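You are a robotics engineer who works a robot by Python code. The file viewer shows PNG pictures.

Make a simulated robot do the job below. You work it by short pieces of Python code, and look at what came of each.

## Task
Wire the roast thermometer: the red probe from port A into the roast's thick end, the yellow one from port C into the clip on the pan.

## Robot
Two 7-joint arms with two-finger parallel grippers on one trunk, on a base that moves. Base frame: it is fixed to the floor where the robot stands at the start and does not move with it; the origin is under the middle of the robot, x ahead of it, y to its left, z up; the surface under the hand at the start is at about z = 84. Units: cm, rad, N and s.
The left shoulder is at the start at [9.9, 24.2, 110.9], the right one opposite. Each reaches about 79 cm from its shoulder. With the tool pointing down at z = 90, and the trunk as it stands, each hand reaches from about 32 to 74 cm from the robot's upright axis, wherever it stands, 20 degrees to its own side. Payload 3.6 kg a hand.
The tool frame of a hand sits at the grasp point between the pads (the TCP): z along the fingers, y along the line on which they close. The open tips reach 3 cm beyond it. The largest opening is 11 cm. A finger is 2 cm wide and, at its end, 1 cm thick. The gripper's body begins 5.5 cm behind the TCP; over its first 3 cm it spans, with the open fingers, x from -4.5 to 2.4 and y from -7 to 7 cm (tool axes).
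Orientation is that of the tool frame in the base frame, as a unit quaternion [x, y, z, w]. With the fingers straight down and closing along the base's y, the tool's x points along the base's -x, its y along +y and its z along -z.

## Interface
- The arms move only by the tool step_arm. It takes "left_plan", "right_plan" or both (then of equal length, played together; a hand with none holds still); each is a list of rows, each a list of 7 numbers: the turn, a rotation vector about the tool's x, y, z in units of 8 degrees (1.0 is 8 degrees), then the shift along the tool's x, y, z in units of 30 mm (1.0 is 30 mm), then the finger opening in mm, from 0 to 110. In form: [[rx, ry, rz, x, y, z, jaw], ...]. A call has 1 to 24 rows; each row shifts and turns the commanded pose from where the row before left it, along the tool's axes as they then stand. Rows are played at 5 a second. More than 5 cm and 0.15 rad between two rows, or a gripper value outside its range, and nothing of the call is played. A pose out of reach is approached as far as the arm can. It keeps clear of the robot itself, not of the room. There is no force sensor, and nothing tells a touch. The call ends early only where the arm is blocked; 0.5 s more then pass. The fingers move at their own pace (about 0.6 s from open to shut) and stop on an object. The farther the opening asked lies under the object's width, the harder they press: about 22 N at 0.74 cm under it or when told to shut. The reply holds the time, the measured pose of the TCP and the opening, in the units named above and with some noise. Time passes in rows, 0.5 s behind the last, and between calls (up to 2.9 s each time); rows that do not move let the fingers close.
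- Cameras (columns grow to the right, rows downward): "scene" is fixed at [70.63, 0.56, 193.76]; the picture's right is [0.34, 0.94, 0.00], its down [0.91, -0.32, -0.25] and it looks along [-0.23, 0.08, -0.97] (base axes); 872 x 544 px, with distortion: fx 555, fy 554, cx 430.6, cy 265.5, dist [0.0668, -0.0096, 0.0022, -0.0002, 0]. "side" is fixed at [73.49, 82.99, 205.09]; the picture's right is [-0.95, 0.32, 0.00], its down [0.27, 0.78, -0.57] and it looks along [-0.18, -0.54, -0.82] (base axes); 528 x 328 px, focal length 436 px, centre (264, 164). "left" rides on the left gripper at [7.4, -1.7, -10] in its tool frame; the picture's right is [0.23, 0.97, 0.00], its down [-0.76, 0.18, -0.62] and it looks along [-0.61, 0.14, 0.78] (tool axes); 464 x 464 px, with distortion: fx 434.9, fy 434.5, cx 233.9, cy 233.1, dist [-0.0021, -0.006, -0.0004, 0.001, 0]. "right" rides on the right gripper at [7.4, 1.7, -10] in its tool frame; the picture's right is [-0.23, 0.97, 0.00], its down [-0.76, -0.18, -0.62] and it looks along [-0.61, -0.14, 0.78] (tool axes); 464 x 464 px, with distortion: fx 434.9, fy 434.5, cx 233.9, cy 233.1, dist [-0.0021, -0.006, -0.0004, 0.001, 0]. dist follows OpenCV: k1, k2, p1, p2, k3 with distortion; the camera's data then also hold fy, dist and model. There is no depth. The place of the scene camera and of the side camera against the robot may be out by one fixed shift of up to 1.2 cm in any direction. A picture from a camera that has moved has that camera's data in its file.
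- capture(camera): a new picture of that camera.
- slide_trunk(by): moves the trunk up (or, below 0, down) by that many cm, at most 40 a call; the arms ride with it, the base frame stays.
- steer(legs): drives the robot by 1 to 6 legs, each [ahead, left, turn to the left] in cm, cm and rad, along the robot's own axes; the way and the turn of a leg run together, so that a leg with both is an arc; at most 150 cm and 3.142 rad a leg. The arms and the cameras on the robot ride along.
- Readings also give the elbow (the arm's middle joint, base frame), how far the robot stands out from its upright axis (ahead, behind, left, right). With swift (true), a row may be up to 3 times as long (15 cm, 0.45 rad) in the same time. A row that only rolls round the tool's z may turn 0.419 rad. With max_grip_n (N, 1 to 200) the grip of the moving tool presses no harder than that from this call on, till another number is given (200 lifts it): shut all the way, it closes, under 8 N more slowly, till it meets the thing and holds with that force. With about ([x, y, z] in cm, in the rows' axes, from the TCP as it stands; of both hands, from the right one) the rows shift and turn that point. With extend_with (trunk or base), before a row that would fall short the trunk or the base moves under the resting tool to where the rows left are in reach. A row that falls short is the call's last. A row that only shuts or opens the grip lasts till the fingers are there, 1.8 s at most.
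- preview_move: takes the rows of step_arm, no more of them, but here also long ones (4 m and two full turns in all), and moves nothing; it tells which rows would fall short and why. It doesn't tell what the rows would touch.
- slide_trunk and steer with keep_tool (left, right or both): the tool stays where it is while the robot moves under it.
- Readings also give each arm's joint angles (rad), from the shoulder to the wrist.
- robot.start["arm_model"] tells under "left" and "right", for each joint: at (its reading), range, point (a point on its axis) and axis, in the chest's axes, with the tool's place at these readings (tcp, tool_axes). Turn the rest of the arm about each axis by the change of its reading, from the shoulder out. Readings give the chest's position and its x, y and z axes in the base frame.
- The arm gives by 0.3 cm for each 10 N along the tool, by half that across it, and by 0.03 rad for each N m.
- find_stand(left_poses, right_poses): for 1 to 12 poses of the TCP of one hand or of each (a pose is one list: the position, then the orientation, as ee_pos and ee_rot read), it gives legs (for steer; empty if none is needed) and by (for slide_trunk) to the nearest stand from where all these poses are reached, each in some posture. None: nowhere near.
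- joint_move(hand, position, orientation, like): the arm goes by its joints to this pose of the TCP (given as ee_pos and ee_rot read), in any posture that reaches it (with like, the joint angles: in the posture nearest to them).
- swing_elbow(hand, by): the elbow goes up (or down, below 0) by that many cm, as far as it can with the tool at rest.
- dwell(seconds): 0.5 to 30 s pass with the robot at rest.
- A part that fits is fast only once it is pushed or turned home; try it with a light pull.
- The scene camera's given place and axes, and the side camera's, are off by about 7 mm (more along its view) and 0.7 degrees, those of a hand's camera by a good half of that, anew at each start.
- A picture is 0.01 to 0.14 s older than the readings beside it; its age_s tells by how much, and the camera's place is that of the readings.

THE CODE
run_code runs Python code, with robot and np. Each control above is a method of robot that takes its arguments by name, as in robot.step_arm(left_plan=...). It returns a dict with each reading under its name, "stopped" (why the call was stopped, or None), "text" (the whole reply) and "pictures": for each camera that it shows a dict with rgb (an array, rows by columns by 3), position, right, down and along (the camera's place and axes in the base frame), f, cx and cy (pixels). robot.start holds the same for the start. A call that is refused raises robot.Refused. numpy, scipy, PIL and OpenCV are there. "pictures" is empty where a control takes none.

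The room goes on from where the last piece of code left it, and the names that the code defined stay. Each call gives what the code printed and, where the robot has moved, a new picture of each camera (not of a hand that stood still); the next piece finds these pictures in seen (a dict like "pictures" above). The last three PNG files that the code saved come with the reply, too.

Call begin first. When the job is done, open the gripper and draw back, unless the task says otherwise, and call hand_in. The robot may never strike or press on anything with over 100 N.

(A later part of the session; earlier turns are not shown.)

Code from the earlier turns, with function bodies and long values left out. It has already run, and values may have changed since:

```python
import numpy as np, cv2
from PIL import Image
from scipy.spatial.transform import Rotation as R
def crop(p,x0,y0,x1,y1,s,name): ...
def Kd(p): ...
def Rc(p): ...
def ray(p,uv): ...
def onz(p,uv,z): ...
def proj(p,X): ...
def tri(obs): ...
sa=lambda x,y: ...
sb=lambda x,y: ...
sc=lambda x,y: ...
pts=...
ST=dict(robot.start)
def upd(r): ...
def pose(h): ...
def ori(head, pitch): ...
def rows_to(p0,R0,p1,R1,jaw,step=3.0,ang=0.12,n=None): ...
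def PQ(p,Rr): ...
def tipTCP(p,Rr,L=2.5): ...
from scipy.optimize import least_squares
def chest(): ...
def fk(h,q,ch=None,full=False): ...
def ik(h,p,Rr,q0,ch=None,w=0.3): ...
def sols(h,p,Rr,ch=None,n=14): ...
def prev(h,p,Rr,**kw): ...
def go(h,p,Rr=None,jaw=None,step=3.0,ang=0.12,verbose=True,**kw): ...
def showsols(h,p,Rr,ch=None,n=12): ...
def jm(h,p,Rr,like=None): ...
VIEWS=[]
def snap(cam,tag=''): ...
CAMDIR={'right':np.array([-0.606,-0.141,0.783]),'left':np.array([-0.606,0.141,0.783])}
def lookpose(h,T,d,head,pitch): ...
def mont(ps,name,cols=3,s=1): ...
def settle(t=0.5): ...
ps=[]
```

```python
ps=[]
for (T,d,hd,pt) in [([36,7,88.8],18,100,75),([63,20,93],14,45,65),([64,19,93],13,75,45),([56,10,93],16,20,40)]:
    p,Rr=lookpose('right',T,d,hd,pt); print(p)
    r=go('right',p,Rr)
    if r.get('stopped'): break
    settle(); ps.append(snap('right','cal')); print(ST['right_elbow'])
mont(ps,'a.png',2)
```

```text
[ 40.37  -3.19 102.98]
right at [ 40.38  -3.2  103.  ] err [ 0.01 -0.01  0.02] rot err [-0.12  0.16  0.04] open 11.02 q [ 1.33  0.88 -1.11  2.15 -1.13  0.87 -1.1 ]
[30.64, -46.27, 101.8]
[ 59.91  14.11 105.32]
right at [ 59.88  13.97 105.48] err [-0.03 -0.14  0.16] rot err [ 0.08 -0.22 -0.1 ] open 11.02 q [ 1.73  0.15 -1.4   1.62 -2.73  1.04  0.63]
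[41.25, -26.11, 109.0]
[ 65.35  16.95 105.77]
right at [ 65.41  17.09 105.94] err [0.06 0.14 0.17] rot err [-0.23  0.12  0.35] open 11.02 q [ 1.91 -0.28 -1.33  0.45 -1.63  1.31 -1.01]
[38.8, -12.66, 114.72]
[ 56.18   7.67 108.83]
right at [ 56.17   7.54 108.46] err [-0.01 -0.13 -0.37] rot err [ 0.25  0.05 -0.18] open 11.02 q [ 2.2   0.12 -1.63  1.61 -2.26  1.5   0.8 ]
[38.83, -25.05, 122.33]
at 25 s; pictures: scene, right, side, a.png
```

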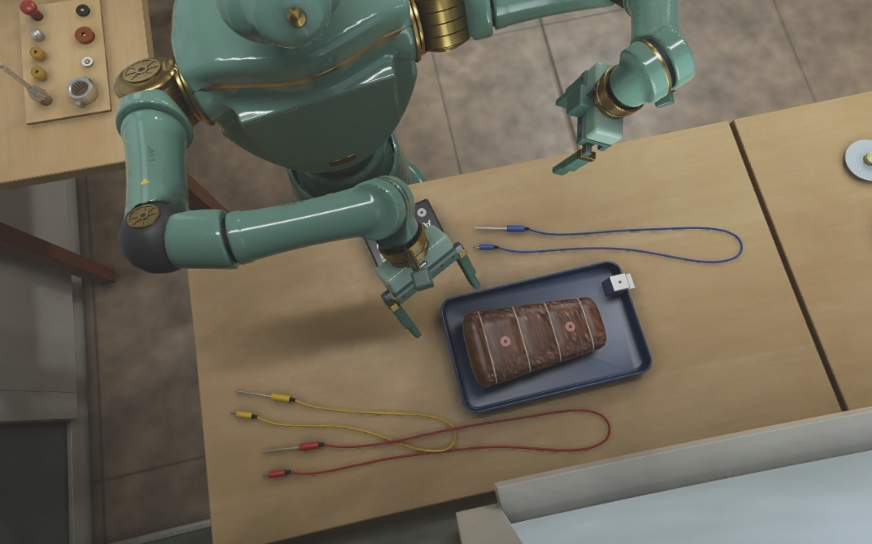

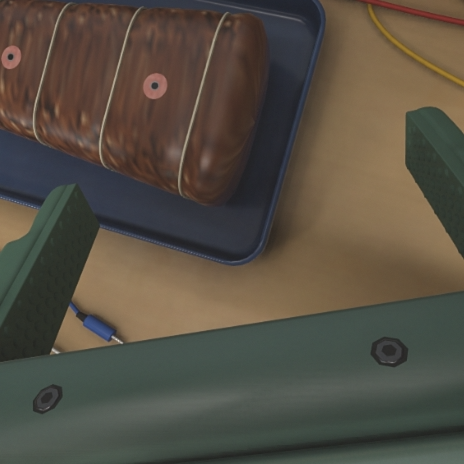

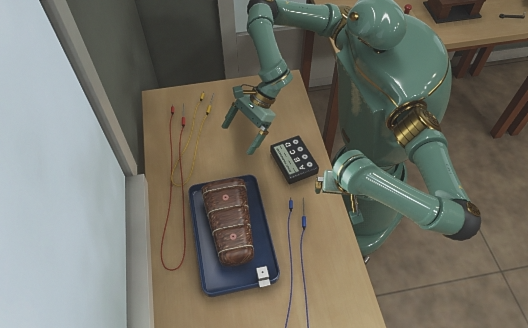

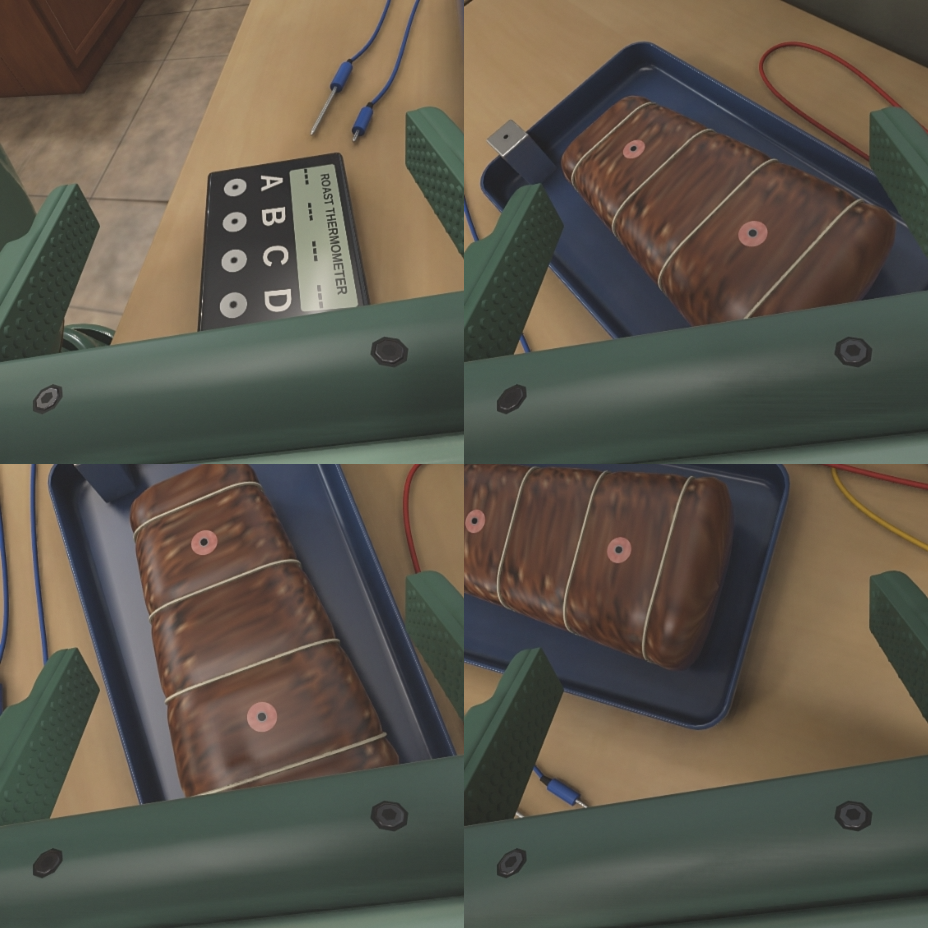

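```python
r=go('right',[52,-22,108],ori(77,0))
LV=[([35,7,88.8],14,60,-10),([35,7,88.8],14,30,15),([62,22,92],16,60,10),([60,40,91],14,30,30),([60,36,91],14,-10,45)]
q=np.array(ST['left_joint angles'])
for (T,d,hd,pt) in LV:
    p,Rr=lookpose('left',T,d,hd,pt); q,e=ik('left',p,Rr,q); print(p,q,round(e,2),fk('left',q,full=True)[2][3])
```

```text
right at [ 51.9  -22.19 108.32] err [-0.1  -0.19  0.32] rot err [ 0.41  0.03 -0.24] open 11.02 q [ 2.41  0.71 -1.91  1.65 -1.76  1.98 -1.12]
[38.42 16.87 98.12] [ 1.99  0.92 -1.56  2.26 -1.82  1.8   1.83] 0.0 [ 30.92  47.11 114.79]
[ 38.65  11.39 101.58] [ 2.27  0.54 -1.68  2.29 -2.    1.92  1.61] 0.0 [ 35.3   37.67 123.23]
[ 63.73  29.51 106.02] [ 2.25  0.55 -1.94  1.11 -2.01  1.99  0.88] 0.0 [ 35.68  38.15 121.85]
[ 60.63  42.64 104.74] [ 2.34  1.04 -1.99  1.61 -2.25  1.63  0.59] 0.0 [ 26.09  49.72 118.92]
[ 58.62  38.25 104.75] [ 2.3   1.31 -1.91  1.9  -2.05  1.12  0.19] 0.0 [ 19.77  53.62 114.83]
at 28 s; pictures: scene, right, side
```

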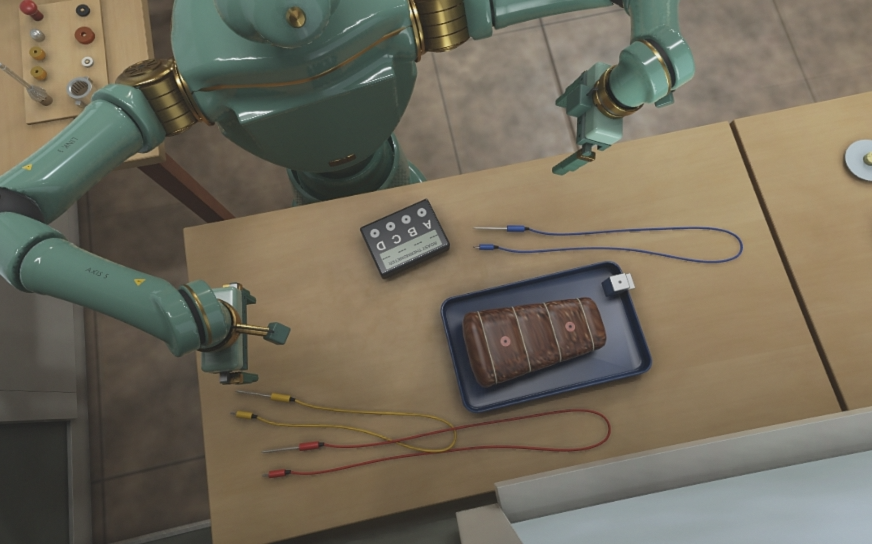

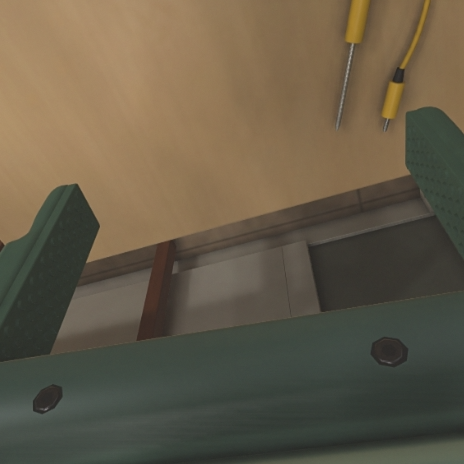

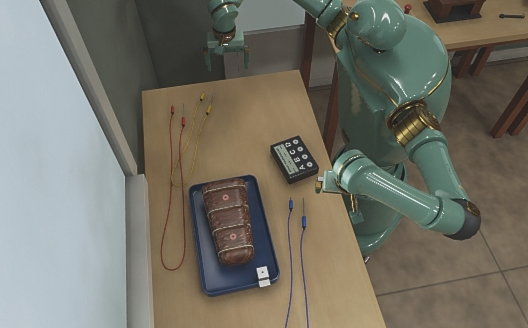

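```python
snap('right','leads')
ps=[]
for (T,d,hd,pt) in LV:
    p,Rr=lookpose('left',T,d,hd,pt)
    r=go('left',p,Rr)
    if r.get('stopped'): break
    settle(); ps.append(snap('left','cal')); print(ST['left_elbow'])
mont(ps,'a.png',3)
snap('scene','cal');snap('side','cal');
```

```text
left at [38.34 17.   98.16] err [-0.08  0.13  0.04] rot err [ 0.09 -0.29 -0.26] open 11.01 q [ 2.03  0.92 -1.59  2.27 -1.8   1.78  1.83]
[30.82, 47.38, 115.42]
left at [ 38.79  11.26 101.42] err [ 0.14 -0.13 -0.16] rot err [0.23 0.08 0.07] open 11.01 q [ 2.27  0.53 -1.67  2.29 -2.    1.93  1.61]
[35.5, 37.47, 122.93]
left at [ 63.67  29.28 106.1 ] err [-0.06 -0.23  0.08] rot err [ 0.14 -0.12 -0.13] open 11.01 q [ 2.26  0.56 -1.94  1.13 -2.01  1.99  0.89]
[35.52, 38.08, 121.86]
left at [ 60.6   42.73 104.87] err [-0.03  0.09  0.13] rot err [-0.19  0.18  0.09] open 11.01 q [ 2.41  1.03 -2.07  1.61 -2.2   1.59  0.61]
[25.91, 49.57, 119.76]
left at [ 58.73  38.4  104.59] err [ 0.11  0.15 -0.16] rot err [ 0.26 -0.12  0.05] open 11.01 q [ 2.33  1.31 -1.94  1.9  -2.05  1.11  0.19]
[19.51, 53.61, 114.76]
at 40 s; pictures: scene, left, side, a.png
```

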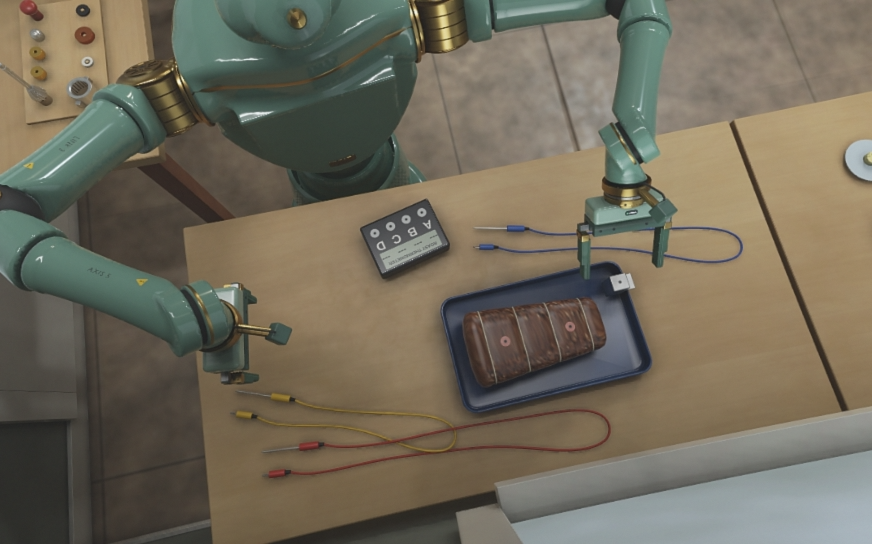

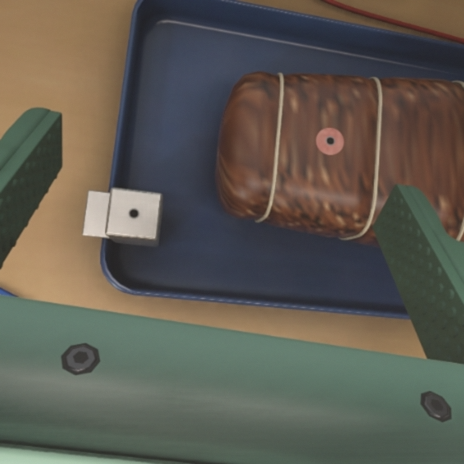

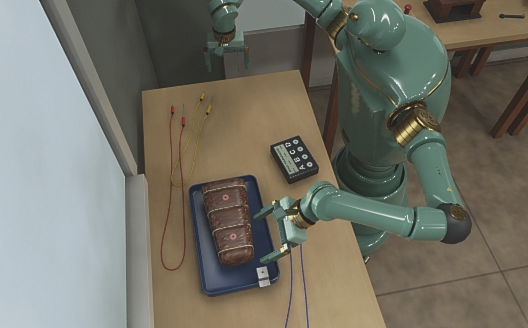

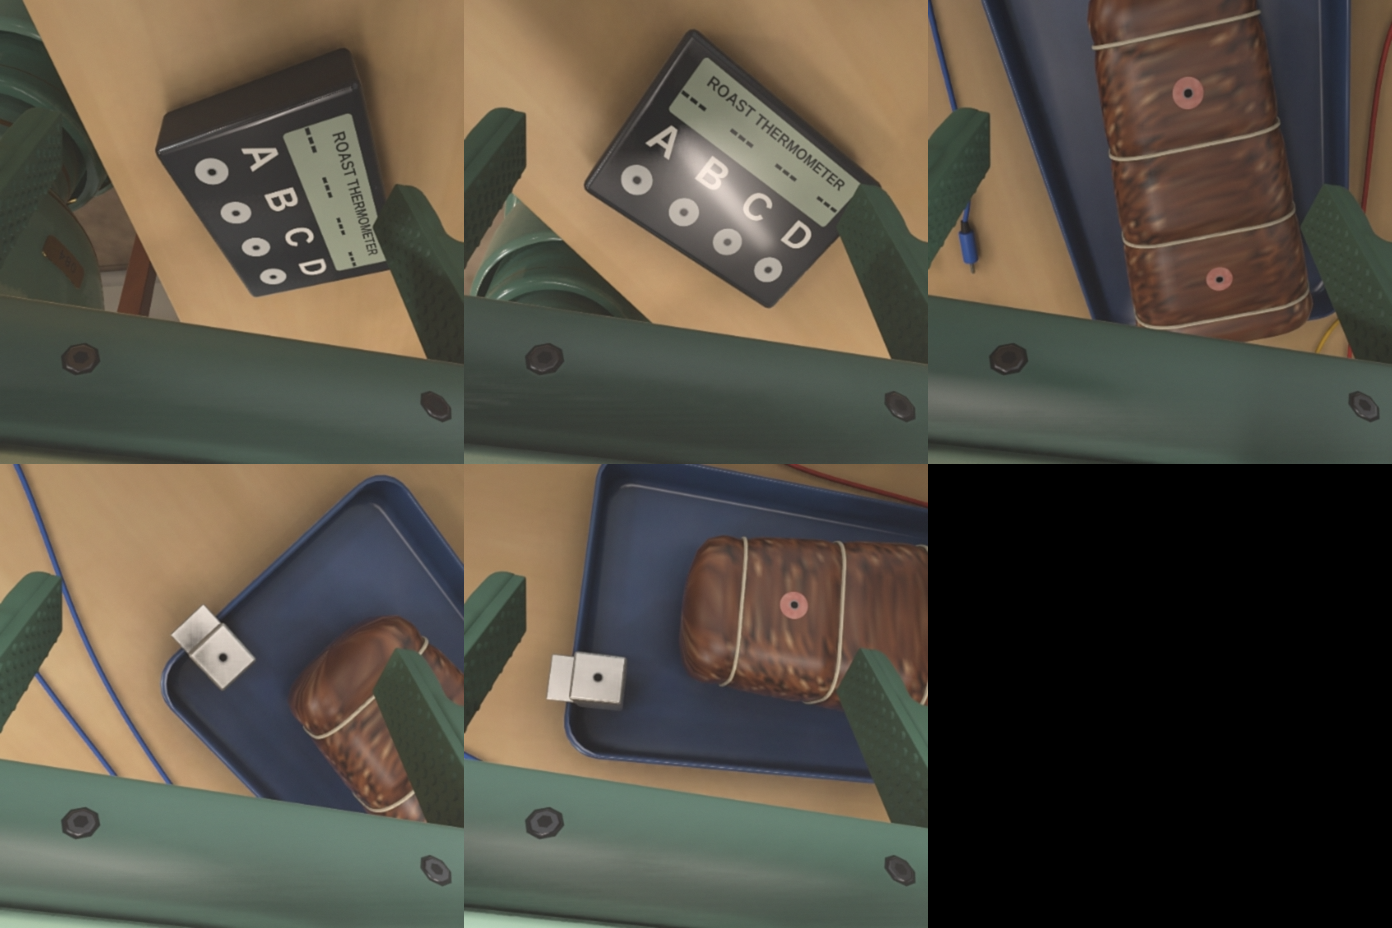

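```python
from scipy import ndimage as ndi
from scipy.optimize import minimize
for i,v in enumerate(VIEWS): print(i,v['cam'],v['tag'])
man={0:{'A':(255,85),'B':(224,135),'C':(197,180),'D':(172,220)},
1:{'A':(216,143),'B':(225,203),'C':(233,258),'D':(241,308)},
2:{'A':(215,173),'B':(228,227),'C':(242,285)},
3:{'A':(272,166),'B':(280,186),'C':(286,204),'D':(292,220)},
4:{'A':(215,173),'B':(228,227),'C':(242,285)},
5:{'A':(235,187),'B':(234,221),'C':(234,260),'D':(233,304)},
6:{'thick':(288,233),'thin':(169,149),'clip':(42,137)},
7:{'thick':(262,253),'thin':(204,78)},
8:{'thick':(155,86),'thin':(10,57)},
10:{'A':(211,171),'B':(236,212),'C':(256,247),'D':(273,276)},
11:{'A':(173,180),'B':(220,212),'C':(263,242),'D':(304,270)},
12:{'thin':(260,93),'thick':(291,279)},
13:{'clip':(223,193)},
14:{'clip':(134,213),'thin':(330,141)},
15:{k:pts[k][0] for k in ['A','B','C','D','thick','thin','clip']},
16:{k:pts[k][1] for k in ['A','B','C','D','thick','thin','clip']}}
X0={'A':[34.3,11.5,88.8],'B':[34.7,8.1,88.8],'C':[35,4.6,88.8],'D':[35.4,1.2,88.8],'thick':[64,17.2,93.3],'thin':[65.4,29.3,92],'clip':[60.7,41.6,91]}
def refine(p,uv,z,rad=0.6):
    g=ndi.gaussian_filter(np.asarray(p['rgb'],float)[...,0],0.6)
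    c=onz(p,uv,z); a=np.linspace(0,2*np.pi,24,endpoint=False); rs=np.arange(0.08,rad,0.04)
    off=np.stack([np.outer(rs,np.cos(a)),np.outer(rs,np.sin(a)),np.zeros((len(rs),24))],-1).reshape(-1,3)
    def f(d):
        u=proj(p,c+[d[0],d[1],0]+off); s=ndi.map_coordinates(g,[u[:,1],u[:,0]],order=1,mode='nearest').reshape(len(rs),24)
        return (s-s.mean(1,keepdims=True)).ravel()
    s=least_squares(f,[0.,0.],diff_step=None,x_scale=0.05,jac='3-point',bounds=(-.3,.3))
    return proj(p,c+[s.x[0],s.x[1],0])
OBS=[]
for i,d in man.items():
    for k,uv in d.items():
        u=refine(VIEWS[i],uv,X0[k][2],0.6 if k=='clip' else (1.25 if len(k)==1 else 0.6))
        if np.linalg.norm(u-uv)>1.5: print('moved',i,k,u-uv)
        OBS.append((i,k,u))
CAMS=['left','right','scene','side']
def corr(p,dl):
    q=dict(p); C=Rc(p); q['position']=np.array(p['position'])+C@dl[:3]; C2=C@R.from_rotvec(dl[3:]).as_matrix()
    q['right'],q['down'],q['along']=C2.T; return q
def BA():
    keys=list(X0)
    def f(x):
        D=x[:24].reshape(4,6);X=x[24:].reshape(-1,3);res=[]
        for i,k,u in OBS:
            v=VIEWS[i]; res+=list((proj(corr(v,D[CAMS.index(v['cam'])]),X[keys.index(k)])-u)/0.5)
        sg=np.array([[.3]*3+[.006]*3]*2+[[.9]*3+[.012]*3]*2)
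        return np.r_[res,(D/sg).ravel()]
    s=least_squares(f,np.r_[np.zeros(24),np.array([X0[k] for k in keys]).ravel()],x_scale='jac')
    sd=np.sqrt(np.diag(np.linalg.inv(s.jac.T@s.jac)))
    D=dict(zip(CAMS,s.x[:24].reshape(4,6)));X=dict(zip(keys,s.x[24:].reshape(-1,3)))
    for j,c in enumerate(CAMS): print(c,D[c][:3],np.degrees(D[c][3:]),'sd',sd[6*j:6*j+3],np.degrees(sd[6*j+3:6*j+6]))
    for j,k in enumerate(keys): print(k,X[k],sd[24+3*j:27+3*j])
    e=s.fun[:2*len(OBS)].reshape(-1,2)*.5
    for i in sorted(set(o[0] for o in OBS)): print(i,VIEWS[i]['cam'],[ (o[1],e[j].round(1).tolist()) for j,o in enumerate(OBS) if o[0]==i])
    return D,X
DL,XW=BA()
```

```text
0 right cal
1 right cal
2 right cal
3 left cal
4 right cal
5 right cal
6 right cal
7 right cal
8 right cal
9 right leads
10 left cal
11 left cal
12 left cal
13 left cal
14 left cal
15 scene cal
16 side cal
moved 1 A [-1.01 -5.69]
moved 1 B [-5.21  2.61]
moved 4 A [0.49 1.99]
moved 4 B [0.56 1.73]
moved 4 C [1.19 2.04]
left [ 0.07 -0.2  -0.08] [ 0.17  0.42 -0.46] sd [0.04 0.04 0.08] [0.08 0.08 0.13]
right [-0.34 -0.21 -0.27] [-0.05  0.13 -0.13] sd [0.06 0.07 0.07] [0.14 0.11 0.09]
scene [0.77 0.54 0.59] [-0.09 -0.24 -0.22] sd [0.6  0.69 0.21] [0.36 0.31 0.13]
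side [-0.44  0.27 -0.58] [-0.14 -0.39 -0.27] sd [0.71 0.72 0.46] [0.3  0.29 0.25]
A [35.02 11.62 88.24] [0.02 0.02 0.03]
B [35.35  8.14 88.29] [0.02 0.02 0.03]
C [35.76  4.77 88.27] [0.02 0.02 0.03]
D [36.09  1.31 88.25] [0.02 0.03 0.04]
thick [64.85 17.33 92.55] [0.02 0.02 0.05]
thin [66.04 29.7  91.18] [0.02 0.02 0.05]
clip [61.16 41.93 90.16] [0.03 0.03 0.07]
0 right [('A', [1.8, -1.7]), ('B', [0.3, -0.8]), ('C', [1.0, -0.8]), ('D', [0.2, -0.7])]
1 right [('A', [-0.5, 3.5]), ('B', [3.3, -3.3]), ('C', [-0.7, -1.1]), ('D', [-1.3, -1.0])]
2 right [('A', [0.4, -0.5]), ('B', [-0.2, 0.5]), ('C', [0.4, 0.1])]
3 left [('A', [-0.0, -0.8]), ('B', [-0.2, 0.2]), ('C', [0.2, -0.1]), ('D', [0.1, -0.0])]
4 right [('A', [-1.3, 0.7]), ('B', [-2.0, 1.8]), ('C', [-1.7, 1.3])]
5 right [('A', [-0.1, -0.0]), ('B', [-0.6, 0.2]), ('C', [0.4, -0.2]), ('D', [0.3, 0.4])]
6 right [('thick', [0.2, 0.1]), ('thin', [0.1, 0.7]), ('clip', [-0.4, 0.6])]
7 right [('thick', [0.4, -0.9]), ('thin', [0.0, -0.4])]
8 right [('thick', [0.1, 0.7]), ('thin', [-0.4, 0.9])]
10 left [('A', [-0.5, 0.9]), ('B', [-0.6, 2.5]), ('C', [0.1, 1.7]), ('D', [-0.2, 1.7])]
11 left [('A', [0.3, -2.4]), ('B', [0.9, -0.7]), ('C', [1.1, -1.4]), ('D', [1.2, -1.1])]
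12 left [('thin', [-0.2, 1.6]), ('thick', [-0.3, 0.7])]
13 left [('clip', [-1.2, 0.2])]
14 left [('clip', [0.6, -1.6]), ('thin', [-1.4, -1.7])]
15 scene [('A', [0.4, -0.1]), ('B', [-0.0, -0.2]), ('C', [0.1, 0.0]), ('D', [-0.2, 0.1]), ('thick', [0.3, 0.4]), ('thin', [0.1, 0.0]), ('clip', [-0.6, -0.2])]
16 side [('A', [0.2, 0.2]), ('B', [0.2, -0.2]), ('C', [-0.1, 0.0]), ('D', [-0.0, -0.2]), ('thick', [-0.3, 0.1]), ('thin', [-0.0, 0.2]), ('clip', [0.0, -0.2])]
at 40 s; pictures: none, as the robot has not moved
```

```python
def refine(p,uv,z,rad=0.6):
    g=np.asarray(p['rgb'],float)[...,0]; g=ndi.gaussian_filter(g,0.6)-ndi.gaussian_filter(g,2.0)
    c=onz(p,uv,z); a=np.linspace(0,2*np.pi,32,endpoint=False); rs=np.arange(0.08,rad,0.03)
    off=np.stack([np.outer(rs,np.cos(a)),np.outer(rs,np.sin(a)),np.zeros((len(rs),32))],-1).reshape(-1,3)
    def f(d):
        u=proj(p,c+[d[0],d[1],0]+off); s=ndi.map_coordinates(g,[u[:,1],u[:,0]],order=1,mode='nearest').reshape(len(rs),32)
        return -np.sum(s.mean(1)**2*rs)
    s=minimize(f,[0.,0.],method='Nelder-Mead',options=dict(initial_simplex=[[0,0],[.04,0],[0,.04]],xatol=.002,fatol=1e-3))
    return proj(p,c+[s.x[0],s.x[1],0])
OBS=[]
for i,d in man.items():
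    if i==4: continue
    for k,uv in d.items():
        u=refine(VIEWS[i],uv,XW[k][2],0.6 if k=='clip' else (1.2 if len(k)==1 else 0.6))
        if np.linalg.norm(u-uv)>1.2: print('moved',i,k,u-uv)
        OBS.append((i,k,u))
# mean reported mount
def mount(h):
    t=[];r=[]
    for v in VIEWS:
        if v['cam']==h:
            p,Rr=v[h+'_pose']; t.append(Rr.inv().apply(v['position']-p)); r.append(Rr.inv().as_matrix()@Rc(v))
    return np.array(t),R.from_matrix(r)
MT={}
for h in('left','right'):
    t,r=mount(h); MT[h]=(t.mean(0),r.mean()); print(h,t.mean(0),t.std(0),np.degrees((r.mean().inv()*r).as_rotvec()).std(0))
def fromee(v):
    if v['cam'] not in MT: return v
    p,Rr=v[v['cam']+'_pose'];t,r=MT[v['cam']];q=dict(v);q['position']=p+Rr.apply(t);q['right'],q['down'],q['along']=(Rr*r).as_matrix().T;return q
def BA(mode='cam',sp=0.0,sr=0.0,show=True):
    keys=list(X0);vs=sorted(set(o[0] for o in OBS));nk=len(keys)*3
    VV={i:(VIEWS[i] if mode=='cam' else fromee(VIEWS[i])) for i in vs}
    def f(x):
        D=x[:24].reshape(4,6);X=x[24:24+nk].reshape(-1,3);res=[];N=x[24+nk:].reshape(-1,6)
        C={}
        for j,i in enumerate(vs):
            v=VV[i]; d=D[CAMS.index(v['cam'])]
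            if sp>0 and v['cam'] in MT: d=d+N[j]*([sp]*3+[sr]*3)
            C[i]=corr(v,d)
        for i,k,u in OBS: res+=list((proj(C[i],X[keys.index(k)])-u)/0.3)
        sg=np.array([[.3]*3+[.006]*3]*2+[[.9]*3+[.012]*3]*2)
        return np.r_[res,(D/sg).ravel(),N.ravel()]
    s=least_squares(f,np.r_[np.zeros(24),np.array([X0[k] for k in keys]).ravel(),np.zeros(6*len(vs) if sp>0 else 0)],x_scale='jac')
    sd=np.sqrt(np.diag(np.linalg.inv(s.jac.T@s.jac)))
    D=dict(zip(CAMS,s.x[:24].reshape(4,6)));X=dict(zip(keys,s.x[24:24+nk].reshape(-1,3)))
    e=s.fun[:2*len(OBS)].reshape(-1,2)*.3
    print(mode,'rms',np.sqrt((e**2).mean()),'cost',2*s.cost)
    if show:
        for j,c in enumerate(CAMS): print(c,D[c][:3],np.degrees(D[c][3:]),'sd',sd[6*j:6*j+3],np.degrees(sd[6*j+3:6*j+6]))
        for j,k in enumerate(keys): print(k,X[k],sd[24+3*j:27+3*j])
    return D,X
BA('cam',show=False);BA('ee',show=False)
DL,XW=BA('cam',0.04,0.0015); _=BA('ee',0.04,0.0015)
```

```text
left [  7.28  -1.83 -10.07] [0.1  0.09 0.08] [0.09 0.04 0.05]
right [  7.34   1.8  -10.16] [0.07 0.06 0.12] [0.09 0.06 0.08]
cam rms 0.7185121435102075 cost 628.5791097710347
ee rms 0.3873389937961233 cost 187.97813576268342
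cam rms 0.07286078838007778 cost 39.99093593952642
left [ 0.07 -0.18  0.05] [ 0.23  0.36 -0.31] sd [0.09 0.1  0.11] [0.17 0.16 0.15]
right [-0.22 -0.18 -0.13] [ 0.01 -0.16 -0.06] sd [0.08 0.1  0.1 ] [0.19 0.14 0.14]
scene [1.04 0.5  0.61] [-0.1  -0.38 -0.24] sd [0.52 0.65 0.19] [0.34 0.27 0.12]
side [-0.52  0.3  -0.6 ] [-0.13 -0.36 -0.31] sd [0.67 0.68 0.39] [0.28 0.27 0.21]
A [35.01 11.54 88.23] [0.05 0.05 0.06]
B [35.36  8.13 88.23] [0.05 0.05 0.06]
C [35.71  4.75 88.24] [0.05 0.05 0.06]
D [36.06  1.34 88.23] [0.05 0.05 0.06]
thick [64.78 17.33 92.58] [0.05 0.05 0.09]
thin [66.01 29.67 91.22] [0.05 0.05 0.09]
clip [61.19 41.97 90.15] [0.06 0.06 0.13]
ee rms 0.059253062637578346 cost 20.461358892571972
left [ 0.16 -0.32 -0.03] [ 0.14  0.27 -0.08] sd [0.09 0.1  0.11] [0.17 0.16 0.15]
right [-0.15 -0.17 -0.15] [ 0.1  -0.15  0.22] sd [0.08 0.1  0.1 ] [0.19 0.14 0.14]
scene [0.51 0.35 0.75] [-0.21 -0.06 -0.06] sd [0.52 0.65 0.19] [0.34 0.27 0.11]
side [-0.38  0.42 -0.62] [-0.1  -0.43 -0.08] sd [0.67 0.68 0.39] [0.28 0.27 0.21]
A [35.13 11.64 88.28] [0.05 0.05 0.06]
B [35.47  8.24 88.27] [0.05 0.05 0.06]
C [35.81  4.85 88.28] [0.05 0.05 0.06]
D [36.15  1.46 88.3 ] [0.05 0.05 0.06]
thick [64.82 17.27 92.58] [0.05 0.05 0.09]
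thin [66.11 29.64 91.23] [0.05 0.05 0.09]
clip [61.37 42.01 90.15] [0.06 0.06 0.13]
at 40 s; pictures: none, as the robot has not moved
```

```python
DL,XW=BA('ee',0.03,0.001)
def cal(v): return corr(fromee(v),DL[v['cam']])
r=go('left',[52,32,112],ori(20,30))
r=upd(robot.steer(legs=[[0,0,0.40]])); print(r['text'])
```

```text
ee rms 0.07458294840012594 cost 29.29640359901229
left [ 0.14 -0.33 -0.03] [ 0.12  0.32 -0.07] sd [0.07 0.08 0.09] [0.14 0.13 0.13]
right [-0.13 -0.18 -0.16] [ 0.09 -0.19  0.23] sd [0.07 0.09 0.09] [0.17 0.12 0.12]
scene [0.48 0.36 0.74] [-0.2  -0.04 -0.06] sd [0.51 0.64 0.17] [0.34 0.26 0.1 ]
side [-0.4   0.42 -0.63] [-0.1  -0.43 -0.08] sd [0.66 0.68 0.37] [0.28 0.27 0.21]
A [35.14 11.65 88.27] [0.04 0.04 0.05]
B [35.47  8.24 88.27] [0.04 0.04 0.05]
C [35.81  4.85 88.28] [0.04 0.04 0.05]
D [36.15  1.46 88.29] [0.04 0.04 0.05]
thick [64.83 17.28 92.57] [0.04 0.04 0.08]
thin [66.12 29.65 91.23] [0.04 0.04 0.07]
clip [61.37 42.01 90.15] [0.05 0.05 0.1 ]
left at [ 51.88  32.21 111.85] err [-0.12  0.21 -0.15] rot err [-0.09  0.22 -0.22] open 11.01 q [ 2.59  1.04 -1.94  1.99 -2.18  1.87  0.63]
clock: 42.9
left_ee_pos: [34.76, 50.09, 111.98]
left_ee_rot: [0.897, 0.358, 0.241, -0.098]
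left_opening: 11.01
left_joint angles: [2.588, 1.038, -1.941, 1.995, -2.19, 1.876, 0.639]
left_elbow: [1.74, 54.75, 122.86]
right_ee_pos: [56.44, 0.33, 108.09]
right_ee_rot: [0.642, 0.766, 0.0, 0.0]
right_opening: 11.02
right_joint angles: [2.424, 0.703, -1.939, 1.648, -1.735, 1.953, -1.114]
right_elbow: [45.19, -26.06, 125.04]
trunk travel left (down, up): [-22.5, 53.8]
robot x, y, heading: [0.07, -0.39, 0.409]
stands out: [59.0, 30.5, 57.0, 49.7]
chest position: [7.36, 3.24, 111.23]
chest axes: [[0.8949, 0.3866, -0.223], [-0.3968, 0.9179, -0.0009], [0.2043, 0.0893, 0.9748]]
at 43 s; pictures: scene, right, left, side
```

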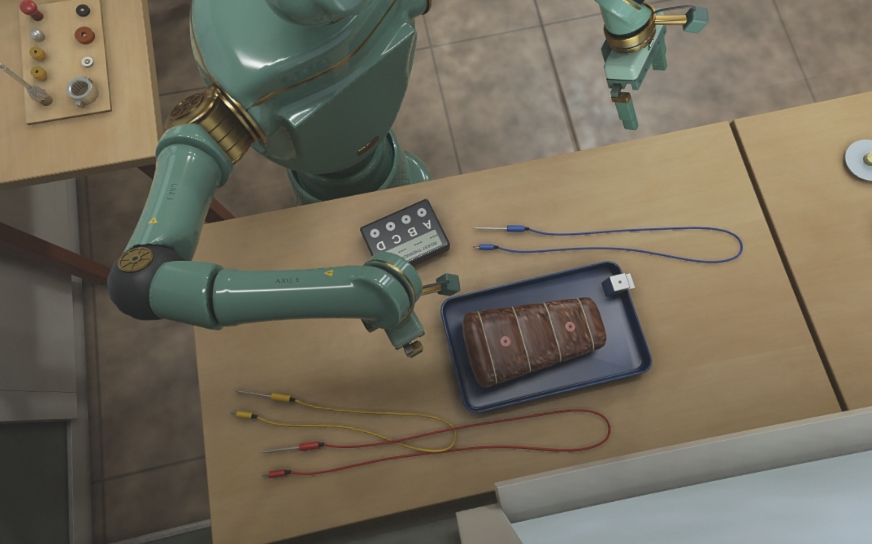

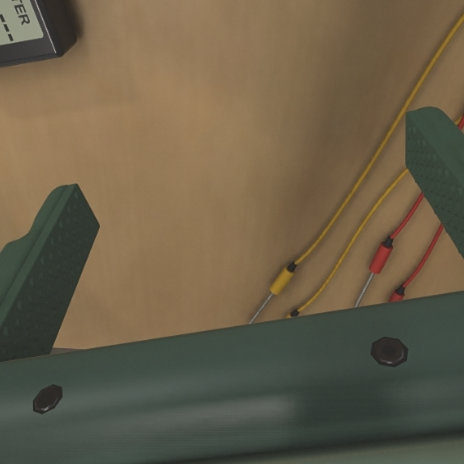

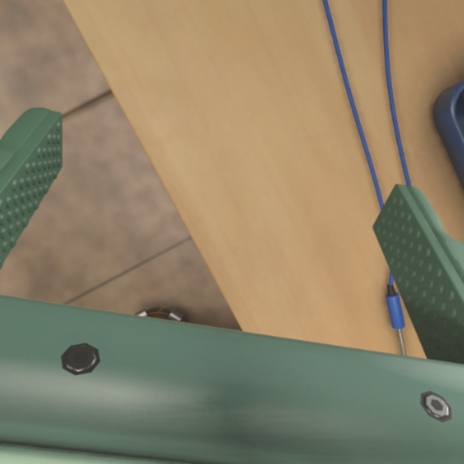

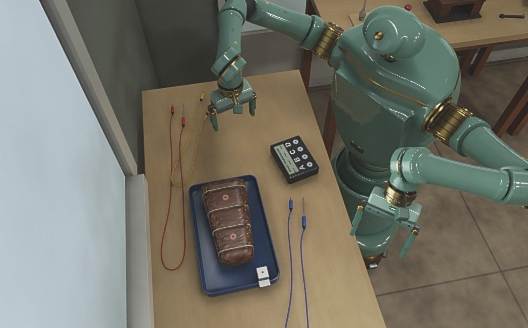

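```python
ps=[]
for (T,d,hd,pt) in [([73,-3,84.5],14,60,35),([70,-27,84.5],14,20,50),([69,-27,84.5],10,70,30)]:
    p,Rr=lookpose('right',T,d,hd,pt); print(p)
    r=go('right',p,Rr,jaw=60)
    if r.get('stopped'): break
    settle(); ps.append(snap('right','leads')); print(len(VIEWS)-1,ST['right_elbow'])
mont(ps,'a.png',3)
```

```text
[75.04 -3.41 98.35]
right at [75.17 -3.57 98.38] err [ 0.13 -0.16  0.03] rot err [-0.13  0.14 -0.03] open 6.0 q [ 1.93  0.92 -1.68  1.3  -1.64  1.18 -0.64]
17 [47.03, -31.34, 112.96]
[ 67.91 -29.86  98.05]
right at [ 67.74 -29.67  97.97] err [-0.17  0.19 -0.08] rot err [ 0.22 -0.18  0.03] open 6.0 q [ 1.87  1.77 -1.64  1.94 -2.07  0.85  0.13]
18 [28.32, -47.77, 109.9]
[ 70.78 -26.23  94.31]
right at [ 71.07 -26.07  94.37] err [0.29 0.16 0.06] rot err [-0.12  0.08 -0.04] open 6.0 q [ 1.85  1.34 -1.66  1.26 -1.54  1.46 -1.39]
19 [39.64, -41.61, 111.62]
at 52 s; pictures: scene, right, side, a.png
```

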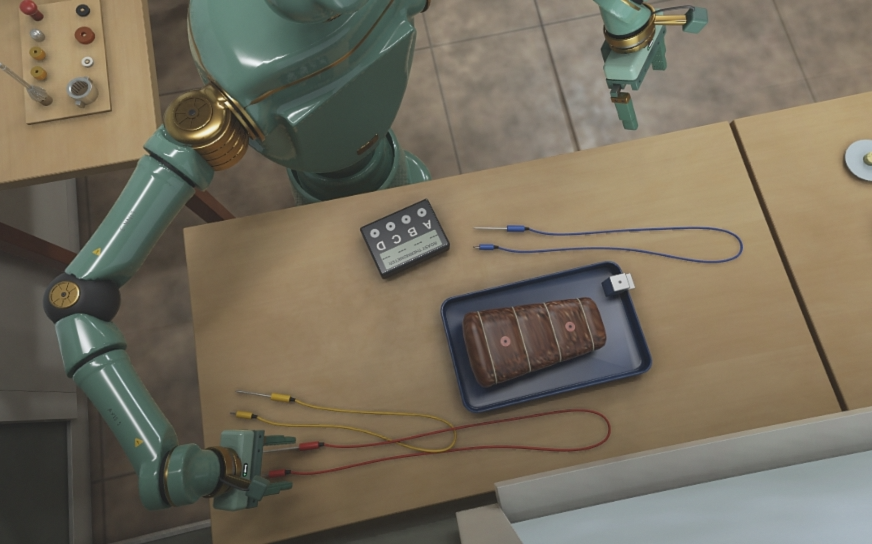

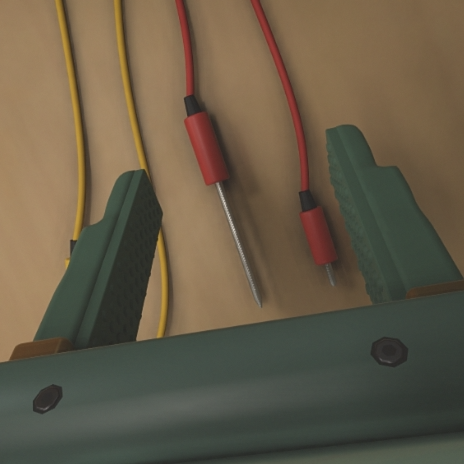

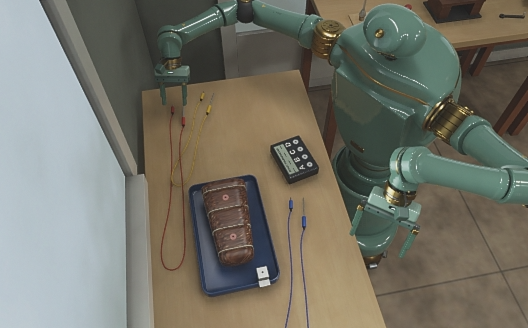

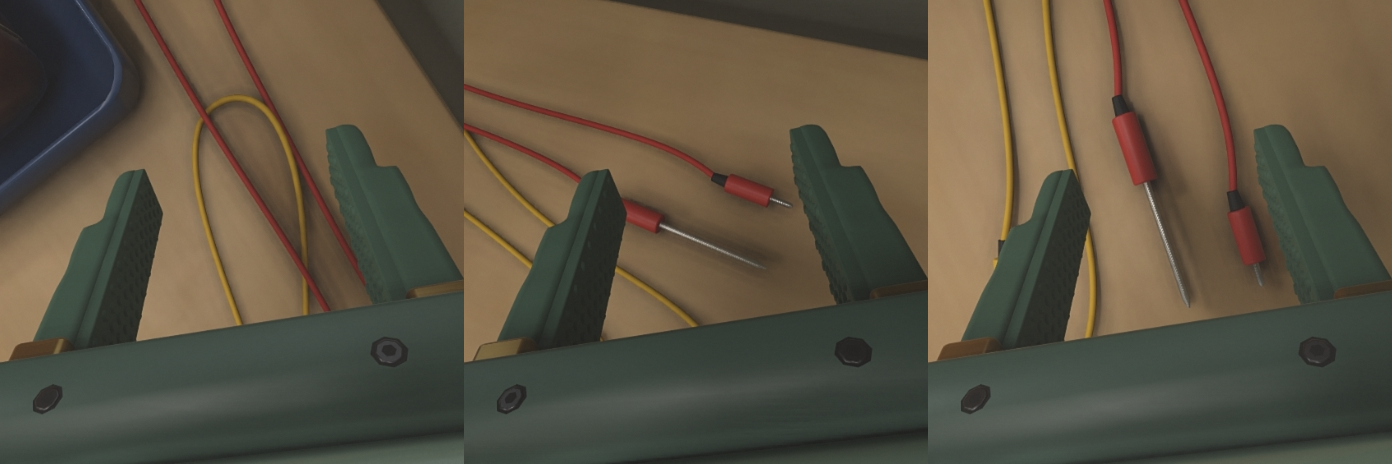

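```python
def zoom(p,cx,cy,hw,s,name=None,hh=None,gain=1.0,marks=None):
    hh=hh or hw; x0=int(round(cx-hw));y0=int(round(cy-hh))
    im=Image.fromarray(np.clip(np.asarray(p['rgb'],float)*gain,0,255).astype(np.uint8)).crop((x0,y0,x0+2*hw,y0+2*hh)).resize((2*hw*s,2*hh*s),Image.BICUBIC)
    a=np.array(im)
    st=10 if hw<=60 else 20
    for x in range((x0//st+1)*st,x0+2*hw,st):
        X=int((x-x0+.5)*s); cv2.line(a,(X,0),(X,6),(255,255,255),1); cv2.putText(a,str(x),(X-12,18),0,0.38,(255,255,255),1)
    for y in range((y0//st+1)*st,y0+2*hh,st):
        Y=int((y-y0+.5)*s); cv2.line(a,(0,Y),(6,Y),(255,255,255),1); cv2.putText(a,str(y),(8,Y+4),0,0.38,(255,255,255),1)
    if marks is not None:
        for u in np.atleast_2d(marks): cv2.circle(a,(int((u[0]-x0+.5)*s),int((u[1]-y0+.5)*s)),1,(0,255,255),-1)
    if name: Image.fromarray(a).save(name)
    return a
print('edge',[onz(cal(VIEWS[18]),u,84.3) for u in [(143,0),(463,60)]])
Rp=ori(77,-30)
r=go('right',[71.5,-24.5,93],Rp,jaw=40); settle(); v=snap('right','leads'); print(len(VIEWS)-1)
mont([zoom(VIEWS[18],288,192,50,6,gain=1.5),zoom(VIEWS[19],318,240,50,6,gain=1.5),zoom(VIEWS[17],270,140,50,6,gain=1.5)],'a.png',3)
```

```text
edge [array([ 85.18, -16.69,  84.3 ]), array([ 82.27, -38.49,  84.3 ])]
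right at [ 71.43 -24.59  92.88] err [-0.07 -0.09 -0.12] rot err [ 0.03 -0.13 -0.33] open 3.97 q [ 2.04  0.79 -2.16  1.03 -2.29  2.1  -1.48]
20
at 54 s; pictures: scene, right, side, a.png
```

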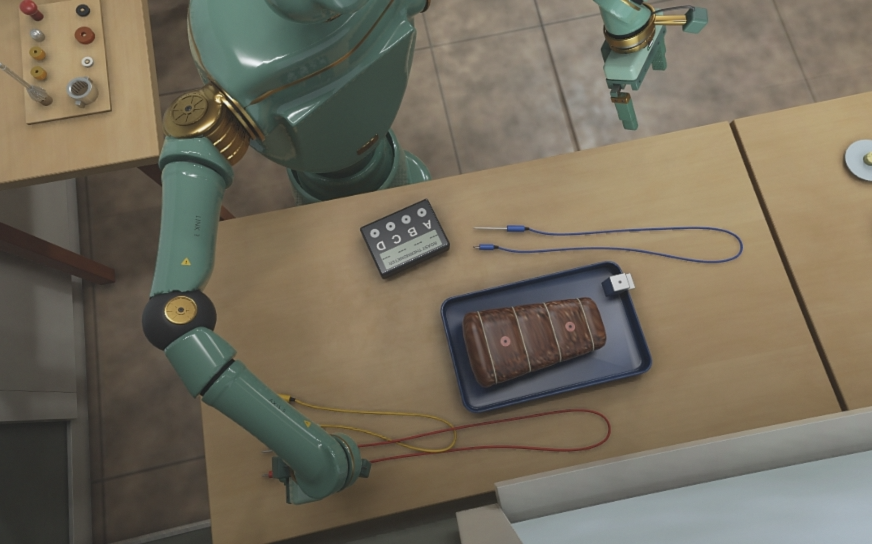

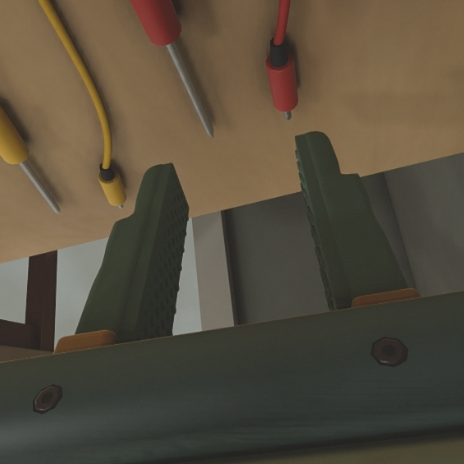

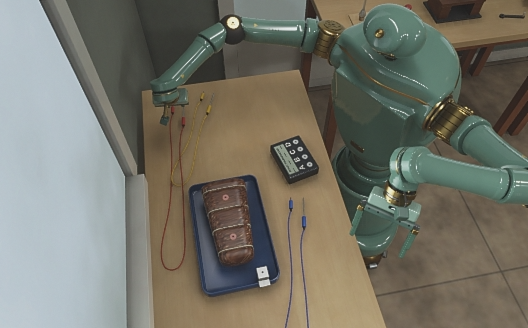

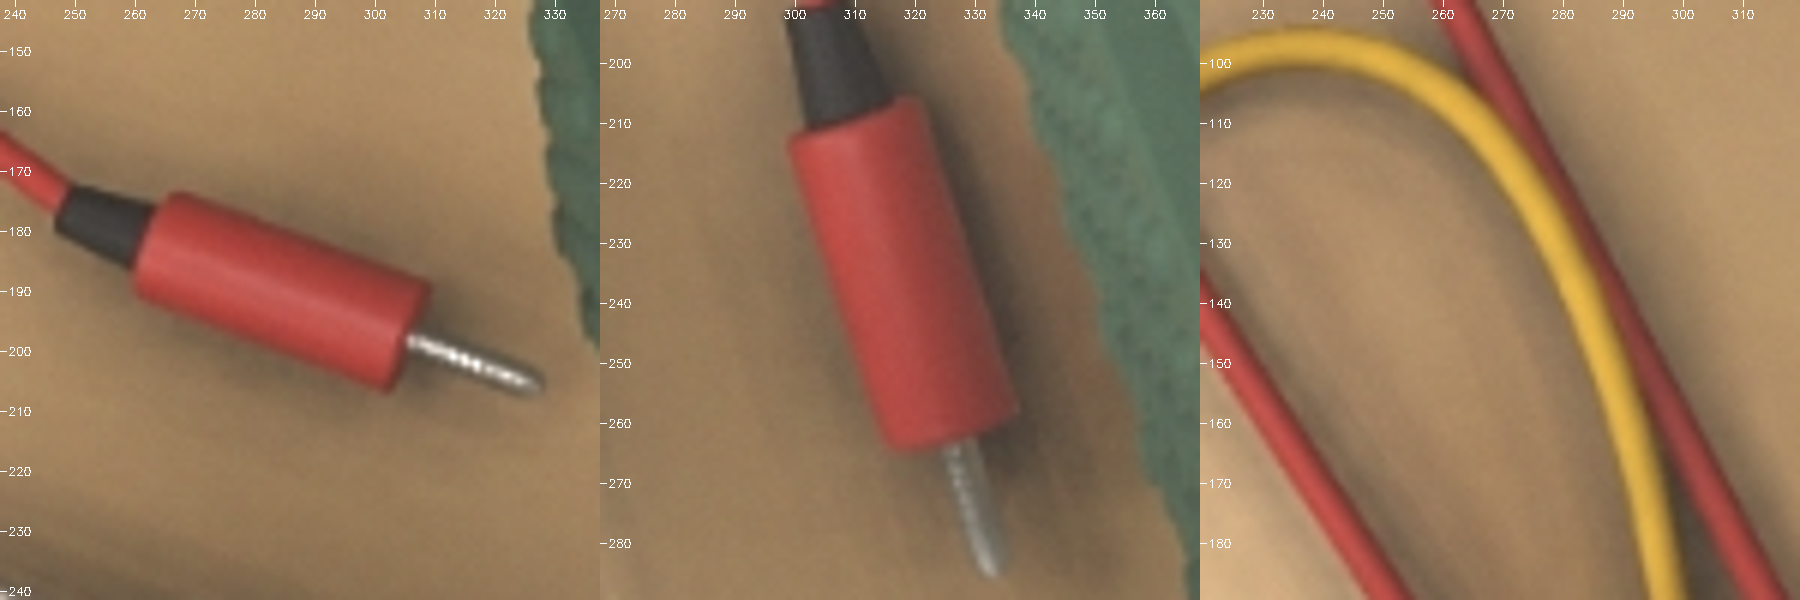

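```python
V=[cal(v) for v in VIEWS]
print('pin tip',tri([(V[18],(328,206)),(V[19],(333,285.5))]))
print('body front',tri([(V[18],(306,198)),(V[19],(326.5,261))]))
print('body back',tri([(V[18],(263,181.5)),(V[19],(309.5,209))]))
print('boot end',tri([(V[18],(248,176)),(V[19],(303.5,191))]))
mont([zoom(V[20],283,80,50,6,gain=1.8),zoom(V[20],195,90,50,6,gain=1.8),zoom(V[20],165,190,50,6,gain=2.2),zoom(V[18],270,245,50,6,gain=1.5),zoom(V[19],250,270,50,6,gain=1.5),zoom(V[19],205,140,50,6,gain=1.5)],'a.png',3)
mont([zoom(V[18],205,215,50,6,gain=1.5),zoom(V[20],315,160,50,6,gain=2.2),zoom(V[19],140,200,50,6,gain=1.8)],'b.png',3)
```

```text
pin tip (array([ 72.06, -32.05,  84.25]), [0.01, 0.01])
body front (array([ 72.39, -30.7 ,  84.22]), [0.04, 0.04])
body back (array([ 73.03, -27.88,  84.24]), [0.02, 0.02])
boot end (array([ 73.23, -26.91,  84.35]), [0.03, 0.03])
at 54 s; pictures: a.png, b.png
```

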